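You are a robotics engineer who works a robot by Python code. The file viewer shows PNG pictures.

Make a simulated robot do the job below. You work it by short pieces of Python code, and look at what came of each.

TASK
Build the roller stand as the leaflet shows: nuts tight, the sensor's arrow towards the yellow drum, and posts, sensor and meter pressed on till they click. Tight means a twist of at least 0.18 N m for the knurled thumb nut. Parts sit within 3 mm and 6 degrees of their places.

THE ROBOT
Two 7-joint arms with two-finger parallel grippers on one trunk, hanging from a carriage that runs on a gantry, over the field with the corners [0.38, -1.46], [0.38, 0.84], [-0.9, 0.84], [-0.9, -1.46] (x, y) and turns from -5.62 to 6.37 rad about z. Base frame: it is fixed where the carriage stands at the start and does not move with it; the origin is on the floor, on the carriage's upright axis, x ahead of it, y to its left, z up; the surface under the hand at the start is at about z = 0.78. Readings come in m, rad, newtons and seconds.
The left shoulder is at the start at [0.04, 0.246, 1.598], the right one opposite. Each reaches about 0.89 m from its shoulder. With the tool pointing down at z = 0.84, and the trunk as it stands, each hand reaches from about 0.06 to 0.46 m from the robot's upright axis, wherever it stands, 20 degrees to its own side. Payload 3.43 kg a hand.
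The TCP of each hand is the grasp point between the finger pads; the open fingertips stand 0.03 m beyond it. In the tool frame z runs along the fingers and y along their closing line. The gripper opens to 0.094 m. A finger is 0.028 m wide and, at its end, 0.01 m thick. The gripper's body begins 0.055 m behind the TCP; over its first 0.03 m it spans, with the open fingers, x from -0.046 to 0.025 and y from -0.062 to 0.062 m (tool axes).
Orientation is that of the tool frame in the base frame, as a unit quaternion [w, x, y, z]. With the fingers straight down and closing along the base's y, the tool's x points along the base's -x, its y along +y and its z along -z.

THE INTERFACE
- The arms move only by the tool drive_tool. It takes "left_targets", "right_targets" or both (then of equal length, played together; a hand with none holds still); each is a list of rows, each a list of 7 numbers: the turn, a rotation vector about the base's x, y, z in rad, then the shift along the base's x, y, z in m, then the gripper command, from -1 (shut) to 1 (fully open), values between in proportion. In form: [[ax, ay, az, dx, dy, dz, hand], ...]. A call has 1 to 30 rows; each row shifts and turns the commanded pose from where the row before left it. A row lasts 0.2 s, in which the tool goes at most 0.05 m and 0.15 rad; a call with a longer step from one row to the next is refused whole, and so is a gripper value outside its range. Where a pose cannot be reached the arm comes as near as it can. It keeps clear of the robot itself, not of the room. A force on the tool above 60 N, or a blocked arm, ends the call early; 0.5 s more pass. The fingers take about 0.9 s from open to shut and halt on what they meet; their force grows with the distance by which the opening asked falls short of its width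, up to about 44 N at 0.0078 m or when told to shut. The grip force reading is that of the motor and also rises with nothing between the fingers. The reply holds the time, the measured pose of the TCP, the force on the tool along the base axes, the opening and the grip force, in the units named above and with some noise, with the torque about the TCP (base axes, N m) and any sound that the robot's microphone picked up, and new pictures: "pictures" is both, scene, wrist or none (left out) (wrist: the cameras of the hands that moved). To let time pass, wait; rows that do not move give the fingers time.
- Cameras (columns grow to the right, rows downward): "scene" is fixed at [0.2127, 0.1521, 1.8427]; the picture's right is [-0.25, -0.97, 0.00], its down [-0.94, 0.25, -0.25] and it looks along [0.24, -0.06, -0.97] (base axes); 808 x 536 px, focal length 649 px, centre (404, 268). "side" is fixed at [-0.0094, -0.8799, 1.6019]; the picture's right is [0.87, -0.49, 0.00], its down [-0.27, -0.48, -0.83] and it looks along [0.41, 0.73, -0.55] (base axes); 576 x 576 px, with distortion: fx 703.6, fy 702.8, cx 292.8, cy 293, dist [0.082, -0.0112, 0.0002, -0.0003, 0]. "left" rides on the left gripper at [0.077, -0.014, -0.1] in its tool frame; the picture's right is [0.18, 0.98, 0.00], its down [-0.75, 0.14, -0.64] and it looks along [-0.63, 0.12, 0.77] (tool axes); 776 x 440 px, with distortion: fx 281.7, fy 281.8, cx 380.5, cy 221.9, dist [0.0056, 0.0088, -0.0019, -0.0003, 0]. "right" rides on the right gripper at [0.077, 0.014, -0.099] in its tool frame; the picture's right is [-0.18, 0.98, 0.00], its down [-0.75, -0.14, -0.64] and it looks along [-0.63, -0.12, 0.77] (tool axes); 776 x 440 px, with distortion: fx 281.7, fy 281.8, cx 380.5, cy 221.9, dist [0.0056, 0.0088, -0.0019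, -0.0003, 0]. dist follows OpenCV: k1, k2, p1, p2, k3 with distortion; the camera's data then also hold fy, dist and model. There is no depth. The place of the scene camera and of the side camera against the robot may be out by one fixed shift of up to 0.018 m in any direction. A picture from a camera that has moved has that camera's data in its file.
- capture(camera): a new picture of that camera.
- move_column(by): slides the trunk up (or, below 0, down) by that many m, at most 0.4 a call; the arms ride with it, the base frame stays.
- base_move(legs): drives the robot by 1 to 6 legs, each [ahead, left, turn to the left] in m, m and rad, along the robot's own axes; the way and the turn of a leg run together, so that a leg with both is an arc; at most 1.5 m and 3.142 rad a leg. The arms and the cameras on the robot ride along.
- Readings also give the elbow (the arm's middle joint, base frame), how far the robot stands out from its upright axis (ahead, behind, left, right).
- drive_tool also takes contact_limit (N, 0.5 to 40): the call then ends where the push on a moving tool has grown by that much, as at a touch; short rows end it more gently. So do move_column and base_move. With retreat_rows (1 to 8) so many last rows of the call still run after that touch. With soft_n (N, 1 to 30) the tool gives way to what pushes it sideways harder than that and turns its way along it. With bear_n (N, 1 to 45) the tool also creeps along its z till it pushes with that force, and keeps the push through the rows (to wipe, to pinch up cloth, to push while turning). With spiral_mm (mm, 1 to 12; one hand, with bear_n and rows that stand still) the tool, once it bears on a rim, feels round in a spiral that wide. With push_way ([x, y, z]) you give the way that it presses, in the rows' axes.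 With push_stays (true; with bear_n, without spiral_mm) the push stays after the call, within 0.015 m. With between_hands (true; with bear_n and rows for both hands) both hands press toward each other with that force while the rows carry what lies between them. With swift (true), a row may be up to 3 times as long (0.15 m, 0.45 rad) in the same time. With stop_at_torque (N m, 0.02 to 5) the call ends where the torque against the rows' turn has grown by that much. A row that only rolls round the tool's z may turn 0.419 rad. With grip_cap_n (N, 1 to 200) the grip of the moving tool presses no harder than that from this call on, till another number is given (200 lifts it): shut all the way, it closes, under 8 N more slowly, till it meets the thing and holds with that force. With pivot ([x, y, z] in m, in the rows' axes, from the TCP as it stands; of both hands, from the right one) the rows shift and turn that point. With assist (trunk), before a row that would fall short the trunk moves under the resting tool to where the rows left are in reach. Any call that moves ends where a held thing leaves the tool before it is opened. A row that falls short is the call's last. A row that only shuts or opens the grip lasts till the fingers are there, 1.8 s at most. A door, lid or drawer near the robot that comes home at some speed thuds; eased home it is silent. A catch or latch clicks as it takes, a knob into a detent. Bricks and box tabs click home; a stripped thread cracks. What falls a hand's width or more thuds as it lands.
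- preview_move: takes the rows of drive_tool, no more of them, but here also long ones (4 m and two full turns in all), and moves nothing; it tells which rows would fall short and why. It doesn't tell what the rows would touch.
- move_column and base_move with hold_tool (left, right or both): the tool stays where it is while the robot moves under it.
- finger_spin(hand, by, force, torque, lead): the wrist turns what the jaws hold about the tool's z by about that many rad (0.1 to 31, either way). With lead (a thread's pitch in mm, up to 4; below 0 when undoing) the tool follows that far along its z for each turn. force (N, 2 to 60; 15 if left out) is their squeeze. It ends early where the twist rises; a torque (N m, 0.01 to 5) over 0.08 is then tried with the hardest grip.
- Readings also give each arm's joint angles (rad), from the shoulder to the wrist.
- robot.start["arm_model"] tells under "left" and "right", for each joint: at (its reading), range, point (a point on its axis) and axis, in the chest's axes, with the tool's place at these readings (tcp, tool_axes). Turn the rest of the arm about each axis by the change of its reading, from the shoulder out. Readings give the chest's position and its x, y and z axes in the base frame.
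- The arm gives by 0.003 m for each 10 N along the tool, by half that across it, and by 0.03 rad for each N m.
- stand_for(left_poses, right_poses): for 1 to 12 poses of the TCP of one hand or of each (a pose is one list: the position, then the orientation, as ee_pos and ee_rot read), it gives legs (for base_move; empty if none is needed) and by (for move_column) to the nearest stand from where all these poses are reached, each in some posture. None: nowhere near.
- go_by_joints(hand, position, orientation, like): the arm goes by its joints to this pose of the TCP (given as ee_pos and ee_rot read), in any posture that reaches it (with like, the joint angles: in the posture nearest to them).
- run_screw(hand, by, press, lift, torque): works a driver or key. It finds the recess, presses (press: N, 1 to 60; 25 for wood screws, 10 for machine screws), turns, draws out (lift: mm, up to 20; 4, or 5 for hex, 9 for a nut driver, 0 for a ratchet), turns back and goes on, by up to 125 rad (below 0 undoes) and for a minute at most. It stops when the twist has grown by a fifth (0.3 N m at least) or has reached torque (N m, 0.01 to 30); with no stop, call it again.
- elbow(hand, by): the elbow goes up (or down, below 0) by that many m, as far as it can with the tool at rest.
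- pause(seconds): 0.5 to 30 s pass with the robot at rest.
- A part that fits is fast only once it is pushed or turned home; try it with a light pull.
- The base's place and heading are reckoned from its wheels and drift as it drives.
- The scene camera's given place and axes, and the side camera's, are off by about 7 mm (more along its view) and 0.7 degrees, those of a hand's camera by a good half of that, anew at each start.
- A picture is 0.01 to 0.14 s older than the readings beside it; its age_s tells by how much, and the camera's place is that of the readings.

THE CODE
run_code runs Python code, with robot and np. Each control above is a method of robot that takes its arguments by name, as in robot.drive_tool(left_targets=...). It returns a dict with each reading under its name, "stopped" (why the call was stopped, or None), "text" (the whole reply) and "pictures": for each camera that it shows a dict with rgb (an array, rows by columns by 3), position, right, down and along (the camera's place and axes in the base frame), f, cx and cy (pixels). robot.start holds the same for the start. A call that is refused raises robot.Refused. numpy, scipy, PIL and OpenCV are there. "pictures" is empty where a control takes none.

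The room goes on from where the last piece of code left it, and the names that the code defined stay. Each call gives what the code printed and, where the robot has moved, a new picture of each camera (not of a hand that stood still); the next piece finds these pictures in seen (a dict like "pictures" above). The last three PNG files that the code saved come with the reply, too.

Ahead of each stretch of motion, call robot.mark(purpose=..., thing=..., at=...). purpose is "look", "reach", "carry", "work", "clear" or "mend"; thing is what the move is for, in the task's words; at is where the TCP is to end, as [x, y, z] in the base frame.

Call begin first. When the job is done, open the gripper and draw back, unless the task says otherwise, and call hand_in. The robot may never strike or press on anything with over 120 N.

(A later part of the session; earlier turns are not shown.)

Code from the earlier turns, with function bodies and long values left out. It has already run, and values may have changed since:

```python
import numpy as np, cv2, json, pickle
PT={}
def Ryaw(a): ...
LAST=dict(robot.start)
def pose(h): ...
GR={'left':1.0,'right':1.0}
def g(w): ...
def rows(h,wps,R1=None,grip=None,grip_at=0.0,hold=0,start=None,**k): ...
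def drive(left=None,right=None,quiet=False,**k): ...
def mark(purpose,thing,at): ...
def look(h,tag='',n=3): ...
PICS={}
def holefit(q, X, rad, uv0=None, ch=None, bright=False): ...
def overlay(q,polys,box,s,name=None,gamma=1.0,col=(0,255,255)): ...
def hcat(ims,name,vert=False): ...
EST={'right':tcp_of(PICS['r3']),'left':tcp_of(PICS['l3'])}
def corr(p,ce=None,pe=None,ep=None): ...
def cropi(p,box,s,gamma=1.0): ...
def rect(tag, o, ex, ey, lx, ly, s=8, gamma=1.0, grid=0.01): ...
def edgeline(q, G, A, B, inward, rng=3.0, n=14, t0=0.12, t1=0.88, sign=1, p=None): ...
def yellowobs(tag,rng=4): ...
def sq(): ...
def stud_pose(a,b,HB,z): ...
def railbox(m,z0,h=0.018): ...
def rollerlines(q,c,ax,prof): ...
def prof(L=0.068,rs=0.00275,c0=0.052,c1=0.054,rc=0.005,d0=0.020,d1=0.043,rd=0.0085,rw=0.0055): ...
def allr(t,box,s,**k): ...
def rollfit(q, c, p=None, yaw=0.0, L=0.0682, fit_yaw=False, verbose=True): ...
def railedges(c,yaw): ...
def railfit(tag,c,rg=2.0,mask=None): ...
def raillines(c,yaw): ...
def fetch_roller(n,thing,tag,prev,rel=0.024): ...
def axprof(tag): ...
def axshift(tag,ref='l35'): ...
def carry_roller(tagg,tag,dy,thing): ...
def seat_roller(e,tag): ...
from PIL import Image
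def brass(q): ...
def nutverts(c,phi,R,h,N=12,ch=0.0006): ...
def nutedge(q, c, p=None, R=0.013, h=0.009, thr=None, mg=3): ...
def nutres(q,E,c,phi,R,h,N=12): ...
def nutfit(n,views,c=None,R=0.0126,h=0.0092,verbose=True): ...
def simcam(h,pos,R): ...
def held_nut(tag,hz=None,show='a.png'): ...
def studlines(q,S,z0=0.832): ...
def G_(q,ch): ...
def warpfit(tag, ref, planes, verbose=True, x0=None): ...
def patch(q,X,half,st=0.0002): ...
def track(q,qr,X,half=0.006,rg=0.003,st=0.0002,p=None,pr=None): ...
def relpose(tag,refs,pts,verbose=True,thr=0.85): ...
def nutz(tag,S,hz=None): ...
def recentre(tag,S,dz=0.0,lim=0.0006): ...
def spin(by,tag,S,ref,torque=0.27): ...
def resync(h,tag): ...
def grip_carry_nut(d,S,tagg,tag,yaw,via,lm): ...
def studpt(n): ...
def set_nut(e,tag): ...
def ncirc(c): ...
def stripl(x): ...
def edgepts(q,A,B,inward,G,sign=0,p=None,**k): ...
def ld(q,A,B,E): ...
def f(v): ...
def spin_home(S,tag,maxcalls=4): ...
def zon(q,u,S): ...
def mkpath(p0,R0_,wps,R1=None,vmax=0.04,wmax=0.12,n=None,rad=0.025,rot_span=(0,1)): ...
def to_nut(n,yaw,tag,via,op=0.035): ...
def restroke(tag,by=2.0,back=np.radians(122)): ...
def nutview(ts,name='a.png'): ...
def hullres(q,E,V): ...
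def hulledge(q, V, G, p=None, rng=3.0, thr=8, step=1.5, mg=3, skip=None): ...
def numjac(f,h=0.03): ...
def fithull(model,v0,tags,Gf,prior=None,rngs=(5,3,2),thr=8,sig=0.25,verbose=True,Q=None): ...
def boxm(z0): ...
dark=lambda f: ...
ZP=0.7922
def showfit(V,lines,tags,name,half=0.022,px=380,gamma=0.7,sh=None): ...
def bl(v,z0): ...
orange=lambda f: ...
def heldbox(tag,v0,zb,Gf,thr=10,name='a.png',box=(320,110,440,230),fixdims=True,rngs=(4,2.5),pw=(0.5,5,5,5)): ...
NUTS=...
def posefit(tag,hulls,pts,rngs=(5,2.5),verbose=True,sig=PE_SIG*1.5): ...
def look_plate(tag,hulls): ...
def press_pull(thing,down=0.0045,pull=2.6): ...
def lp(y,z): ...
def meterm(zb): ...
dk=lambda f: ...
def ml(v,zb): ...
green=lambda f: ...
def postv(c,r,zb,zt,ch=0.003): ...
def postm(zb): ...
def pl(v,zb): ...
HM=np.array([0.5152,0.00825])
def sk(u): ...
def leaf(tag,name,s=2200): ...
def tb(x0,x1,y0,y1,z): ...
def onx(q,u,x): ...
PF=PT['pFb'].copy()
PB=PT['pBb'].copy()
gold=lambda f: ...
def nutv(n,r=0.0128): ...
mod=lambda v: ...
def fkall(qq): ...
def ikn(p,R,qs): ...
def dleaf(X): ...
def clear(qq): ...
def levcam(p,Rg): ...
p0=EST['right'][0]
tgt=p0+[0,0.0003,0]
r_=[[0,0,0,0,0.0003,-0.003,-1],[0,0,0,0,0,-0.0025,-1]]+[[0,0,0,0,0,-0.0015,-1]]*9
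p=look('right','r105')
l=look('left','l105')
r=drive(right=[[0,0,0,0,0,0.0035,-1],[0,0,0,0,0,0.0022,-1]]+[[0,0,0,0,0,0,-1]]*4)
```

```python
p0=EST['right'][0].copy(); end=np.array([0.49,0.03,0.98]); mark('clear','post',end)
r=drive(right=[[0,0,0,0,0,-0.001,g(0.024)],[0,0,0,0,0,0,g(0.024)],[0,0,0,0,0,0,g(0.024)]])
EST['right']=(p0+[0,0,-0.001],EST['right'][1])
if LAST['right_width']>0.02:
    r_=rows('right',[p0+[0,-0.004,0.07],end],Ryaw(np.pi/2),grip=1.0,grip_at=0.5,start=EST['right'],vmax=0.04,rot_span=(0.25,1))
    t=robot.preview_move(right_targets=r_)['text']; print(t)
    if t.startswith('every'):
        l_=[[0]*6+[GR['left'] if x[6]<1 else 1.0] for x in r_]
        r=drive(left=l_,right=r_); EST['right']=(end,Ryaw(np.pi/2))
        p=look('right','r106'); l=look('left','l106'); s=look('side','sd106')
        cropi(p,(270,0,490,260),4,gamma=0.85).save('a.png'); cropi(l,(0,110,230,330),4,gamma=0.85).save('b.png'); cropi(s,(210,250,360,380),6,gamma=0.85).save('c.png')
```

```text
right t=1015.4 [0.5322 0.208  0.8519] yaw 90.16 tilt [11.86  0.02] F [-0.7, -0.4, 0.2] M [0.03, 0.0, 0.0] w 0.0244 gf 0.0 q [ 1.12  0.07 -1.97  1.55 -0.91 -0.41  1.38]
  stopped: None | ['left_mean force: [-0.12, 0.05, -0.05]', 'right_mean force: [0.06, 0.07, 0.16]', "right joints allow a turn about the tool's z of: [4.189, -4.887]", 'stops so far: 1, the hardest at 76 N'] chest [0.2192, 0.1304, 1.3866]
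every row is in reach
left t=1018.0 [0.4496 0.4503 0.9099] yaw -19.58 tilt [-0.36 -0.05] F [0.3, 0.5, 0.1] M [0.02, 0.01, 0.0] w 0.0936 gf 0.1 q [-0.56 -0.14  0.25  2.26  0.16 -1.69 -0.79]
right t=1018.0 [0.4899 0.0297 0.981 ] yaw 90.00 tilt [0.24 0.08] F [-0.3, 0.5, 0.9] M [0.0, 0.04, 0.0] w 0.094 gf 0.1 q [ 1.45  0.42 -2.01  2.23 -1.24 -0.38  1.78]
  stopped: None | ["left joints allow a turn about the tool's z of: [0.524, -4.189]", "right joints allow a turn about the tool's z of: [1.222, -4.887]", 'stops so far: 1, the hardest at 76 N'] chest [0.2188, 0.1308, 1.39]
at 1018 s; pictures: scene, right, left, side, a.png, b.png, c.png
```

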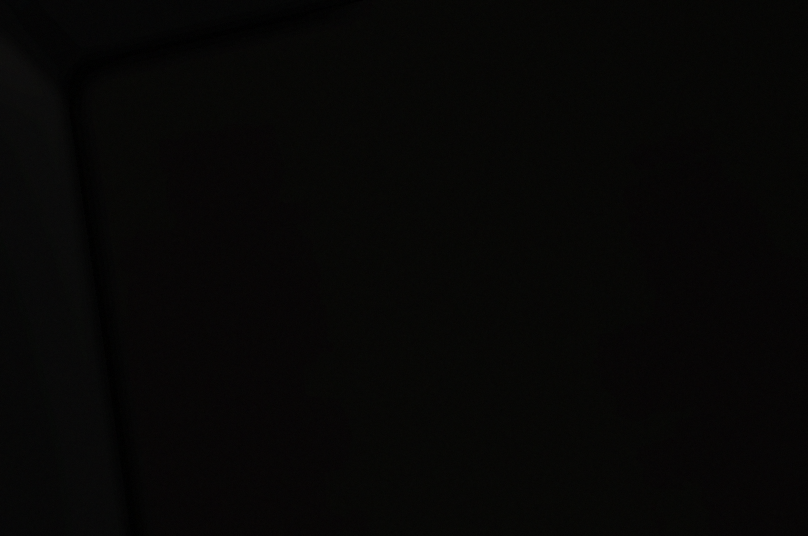

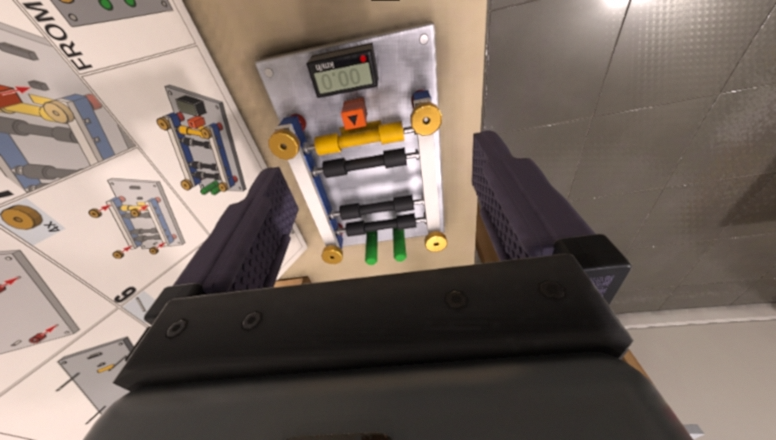

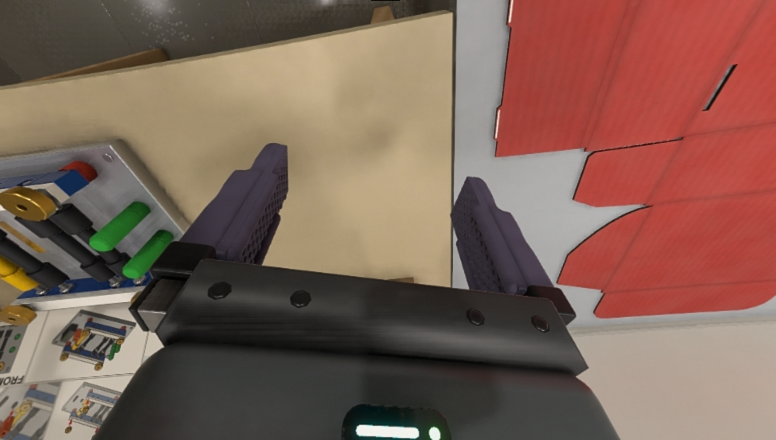

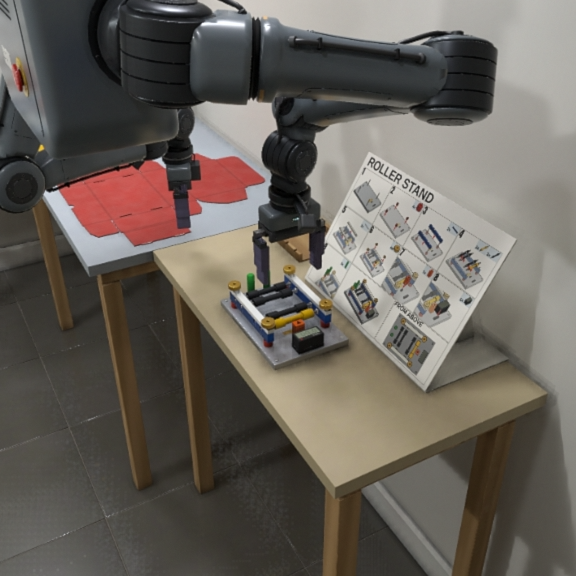

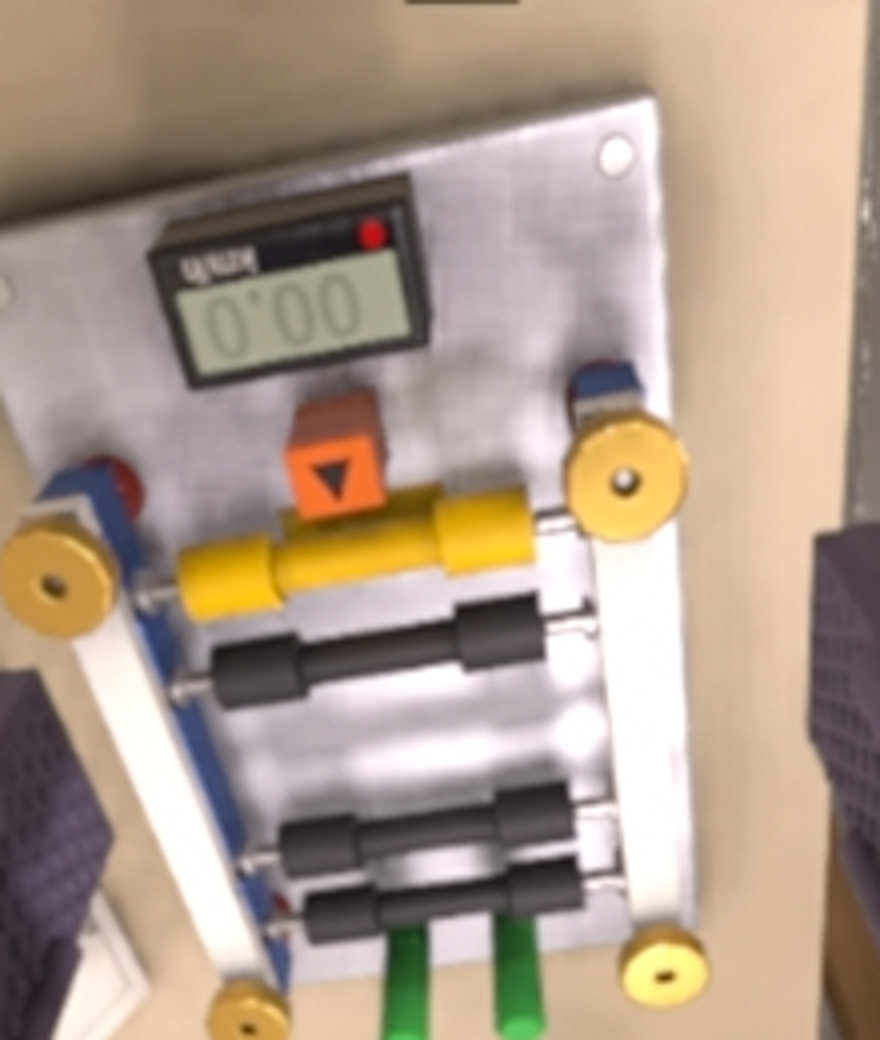

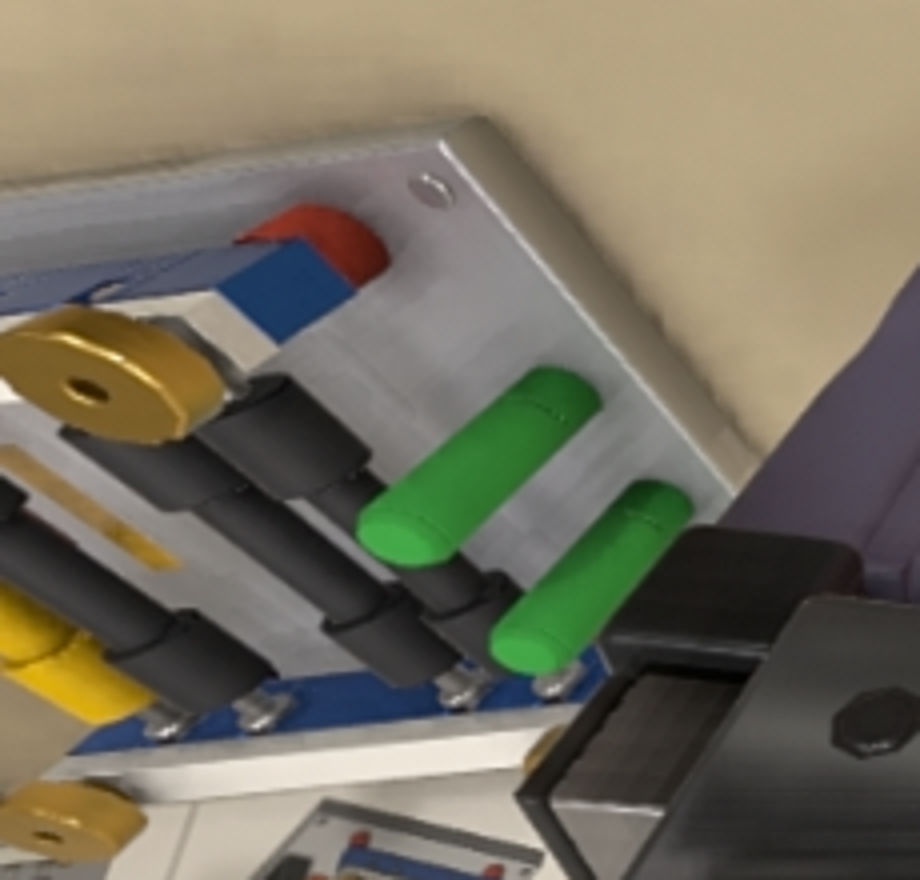

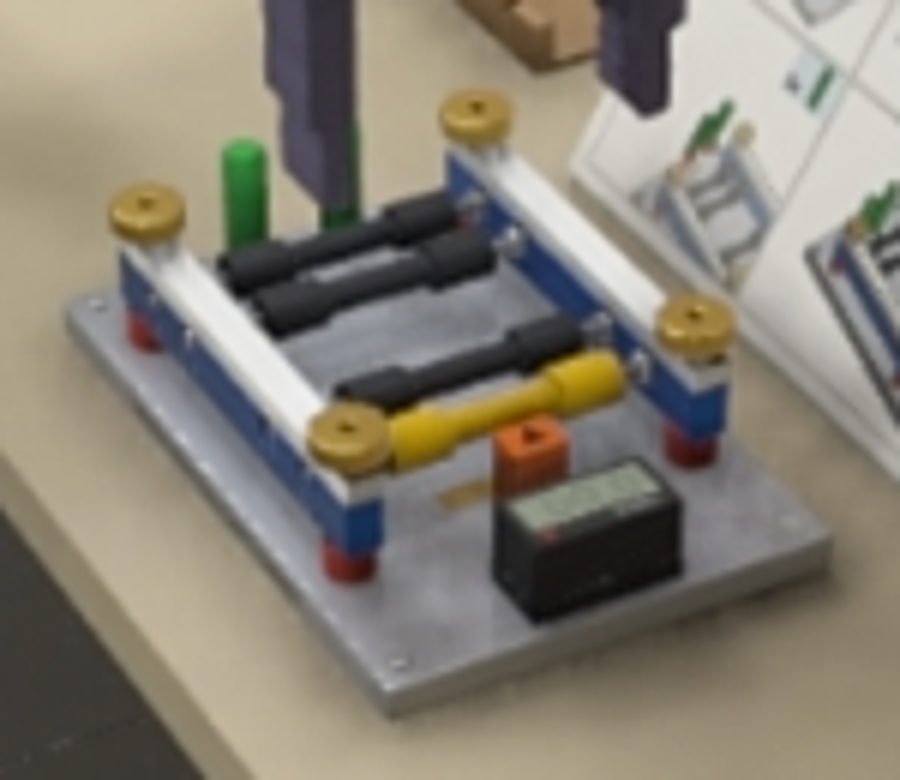

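```python
p=PICS['r106']; q=corr(p)
pts=[(NUTS[n],holefit(q,NUTS[n],0.0027,ch=0)[0],0.6) for n in NUTS]
q=posefit('r106',[],pts)
vm,_=fithull(meterm(ZP),[515.2,8.25,0,53.6,27.6,822.3],['r106'],dark,prior=lambda v:(v[3:]-np.array([53.6,27.6,822.3]))*np.array([2,2,1]),sig=0.01,rngs=(3,2))
print('meter off',(vm[:2]-HM*1e3).round(1),'yaw',round(vm[2],1))
ql=corr(PICS['l106'])
for nm,X in(('front',PF),('back',PB)):
    v,_=fithull(postm(ZP),[X[0]*1e3,X[1]*1e3,7.45,844.8],['r106','l106'],green,prior=lambda v:np.array([(v[2]-7.45)*2]),sig=0.7,rngs=(4,2.5),verbose=False); print(nm,(v[:2]-X[:2]*1e3).round(1),'top',round(v[3],1))
a=rect('r106',[0.515,0.11,0.82],[0,-1,0],[-1,0,0],0.14,0.09,s=4); a.save('a.png')
hcat([Image.fromarray(PICS['sd0']['rgb']),Image.fromarray(PICS['sd106']['rgb'])],'b.png')
```

```text
r106 pe [-1.38  0.66 -0.1   0.01 -0.76  0.08] [] [[0.2, 0.0], [-0.3, -0.2], [0.1, -0.1], [-0.0, 0.1]]
[515.37   8.64  -0.29  53.56  27.71 822.59] [('r106', 132, [0.0, -0.0], 0.07)]
meter off [0.2 0.4] yaw -0.3
front [ 0.7 -2.6] top 846.9
back [ 1.2 -0.4] top 843.7
at 1018 s; pictures: a.png, b.png
```

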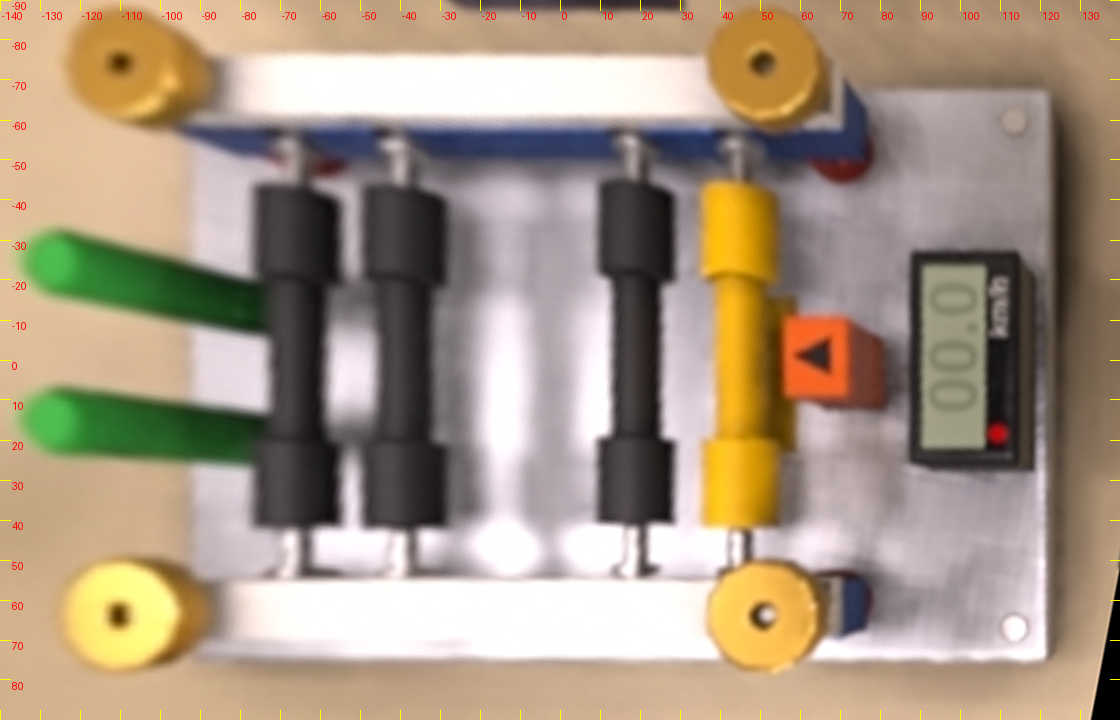

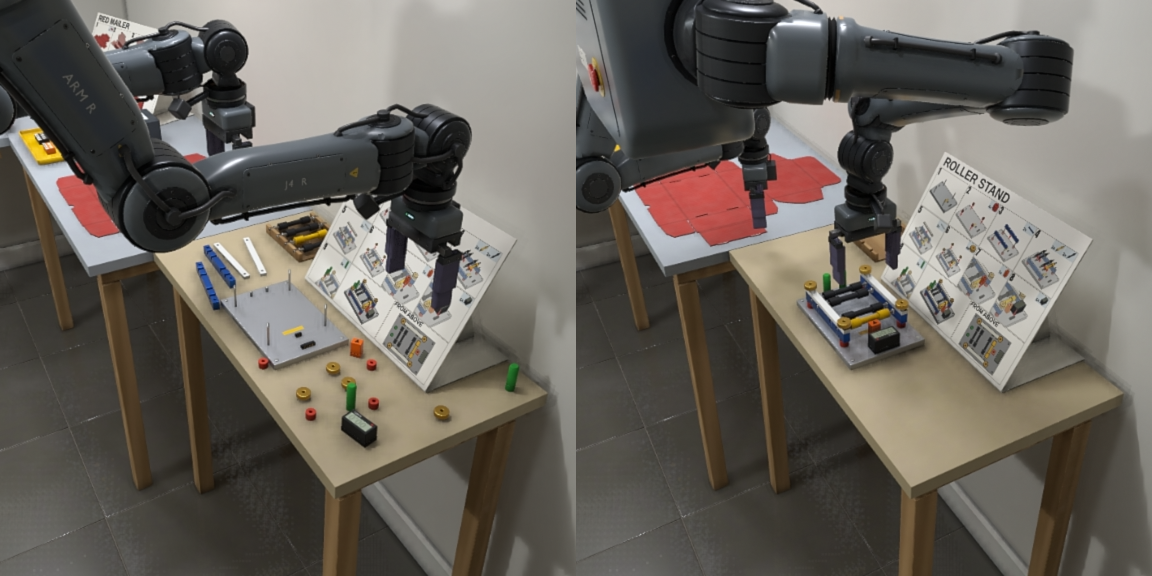

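```python
l=PICS['l106']; ql=corr(l)
pts=[(NUTS['FL'],(87/4,110+390/4),0.7),(NUTS['BR'],(47/4,110+836/4),1.5),(PT['scFL'],(432/4,110+189/4),0.5),(PT['cFL'],(443/4,110+143/4),0.8)]
ql=posefit('l106',[],pts)
Gg=lambda f:f[...,1]-0.5*(f[...,0]+f[...,2]); L=[]
for nm,X in(('front',PF),('back',PB)):
    v,_=fithull(postm(ZP),[X[0]*1e3,X[1]*1e3,7.45,844.8],['r106','l106'],Gg,prior=lambda v:np.array([(v[2]-7.45)*2]),sig=0.3,rngs=(3,2),thr=6,verbose=False); print(nm,(v[:2]-X[:2]*1e3).round(1),'top',round(v[3],1))
    L+=pl(np.array([X[0]*1e3,X[1]*1e3,7.45,844.8]),ZP)
hcat([overlay(ql,L,(80,190,185,290),6,gamma=0.85,col=(255,0,255)),overlay(corr(PICS['r106']),L,(350,210,420,276),9,gamma=0.85,col=(255,0,255))],'a.png')
```

```text
l106 pe [-1.09 -2.06 -0.41  0.03  0.2  -0.7 ] [] [[0.5, -0.3], [0.0, 0.3], [0.0, 0.1], [-0.9, -0.1]]
front [ 0.3 -0.5] top 845.9
back [ 0.3 -0.5] top 846.1
at 1018 s; pictures: a.png
```

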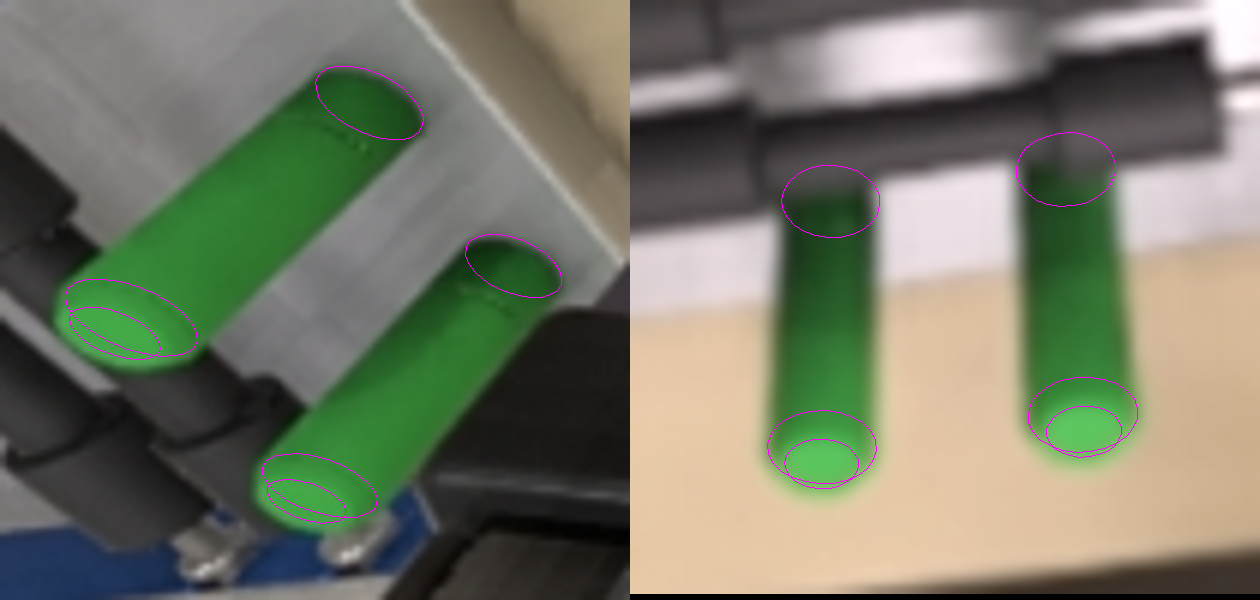

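Request:
hand_in()

```text
Handed in.
```

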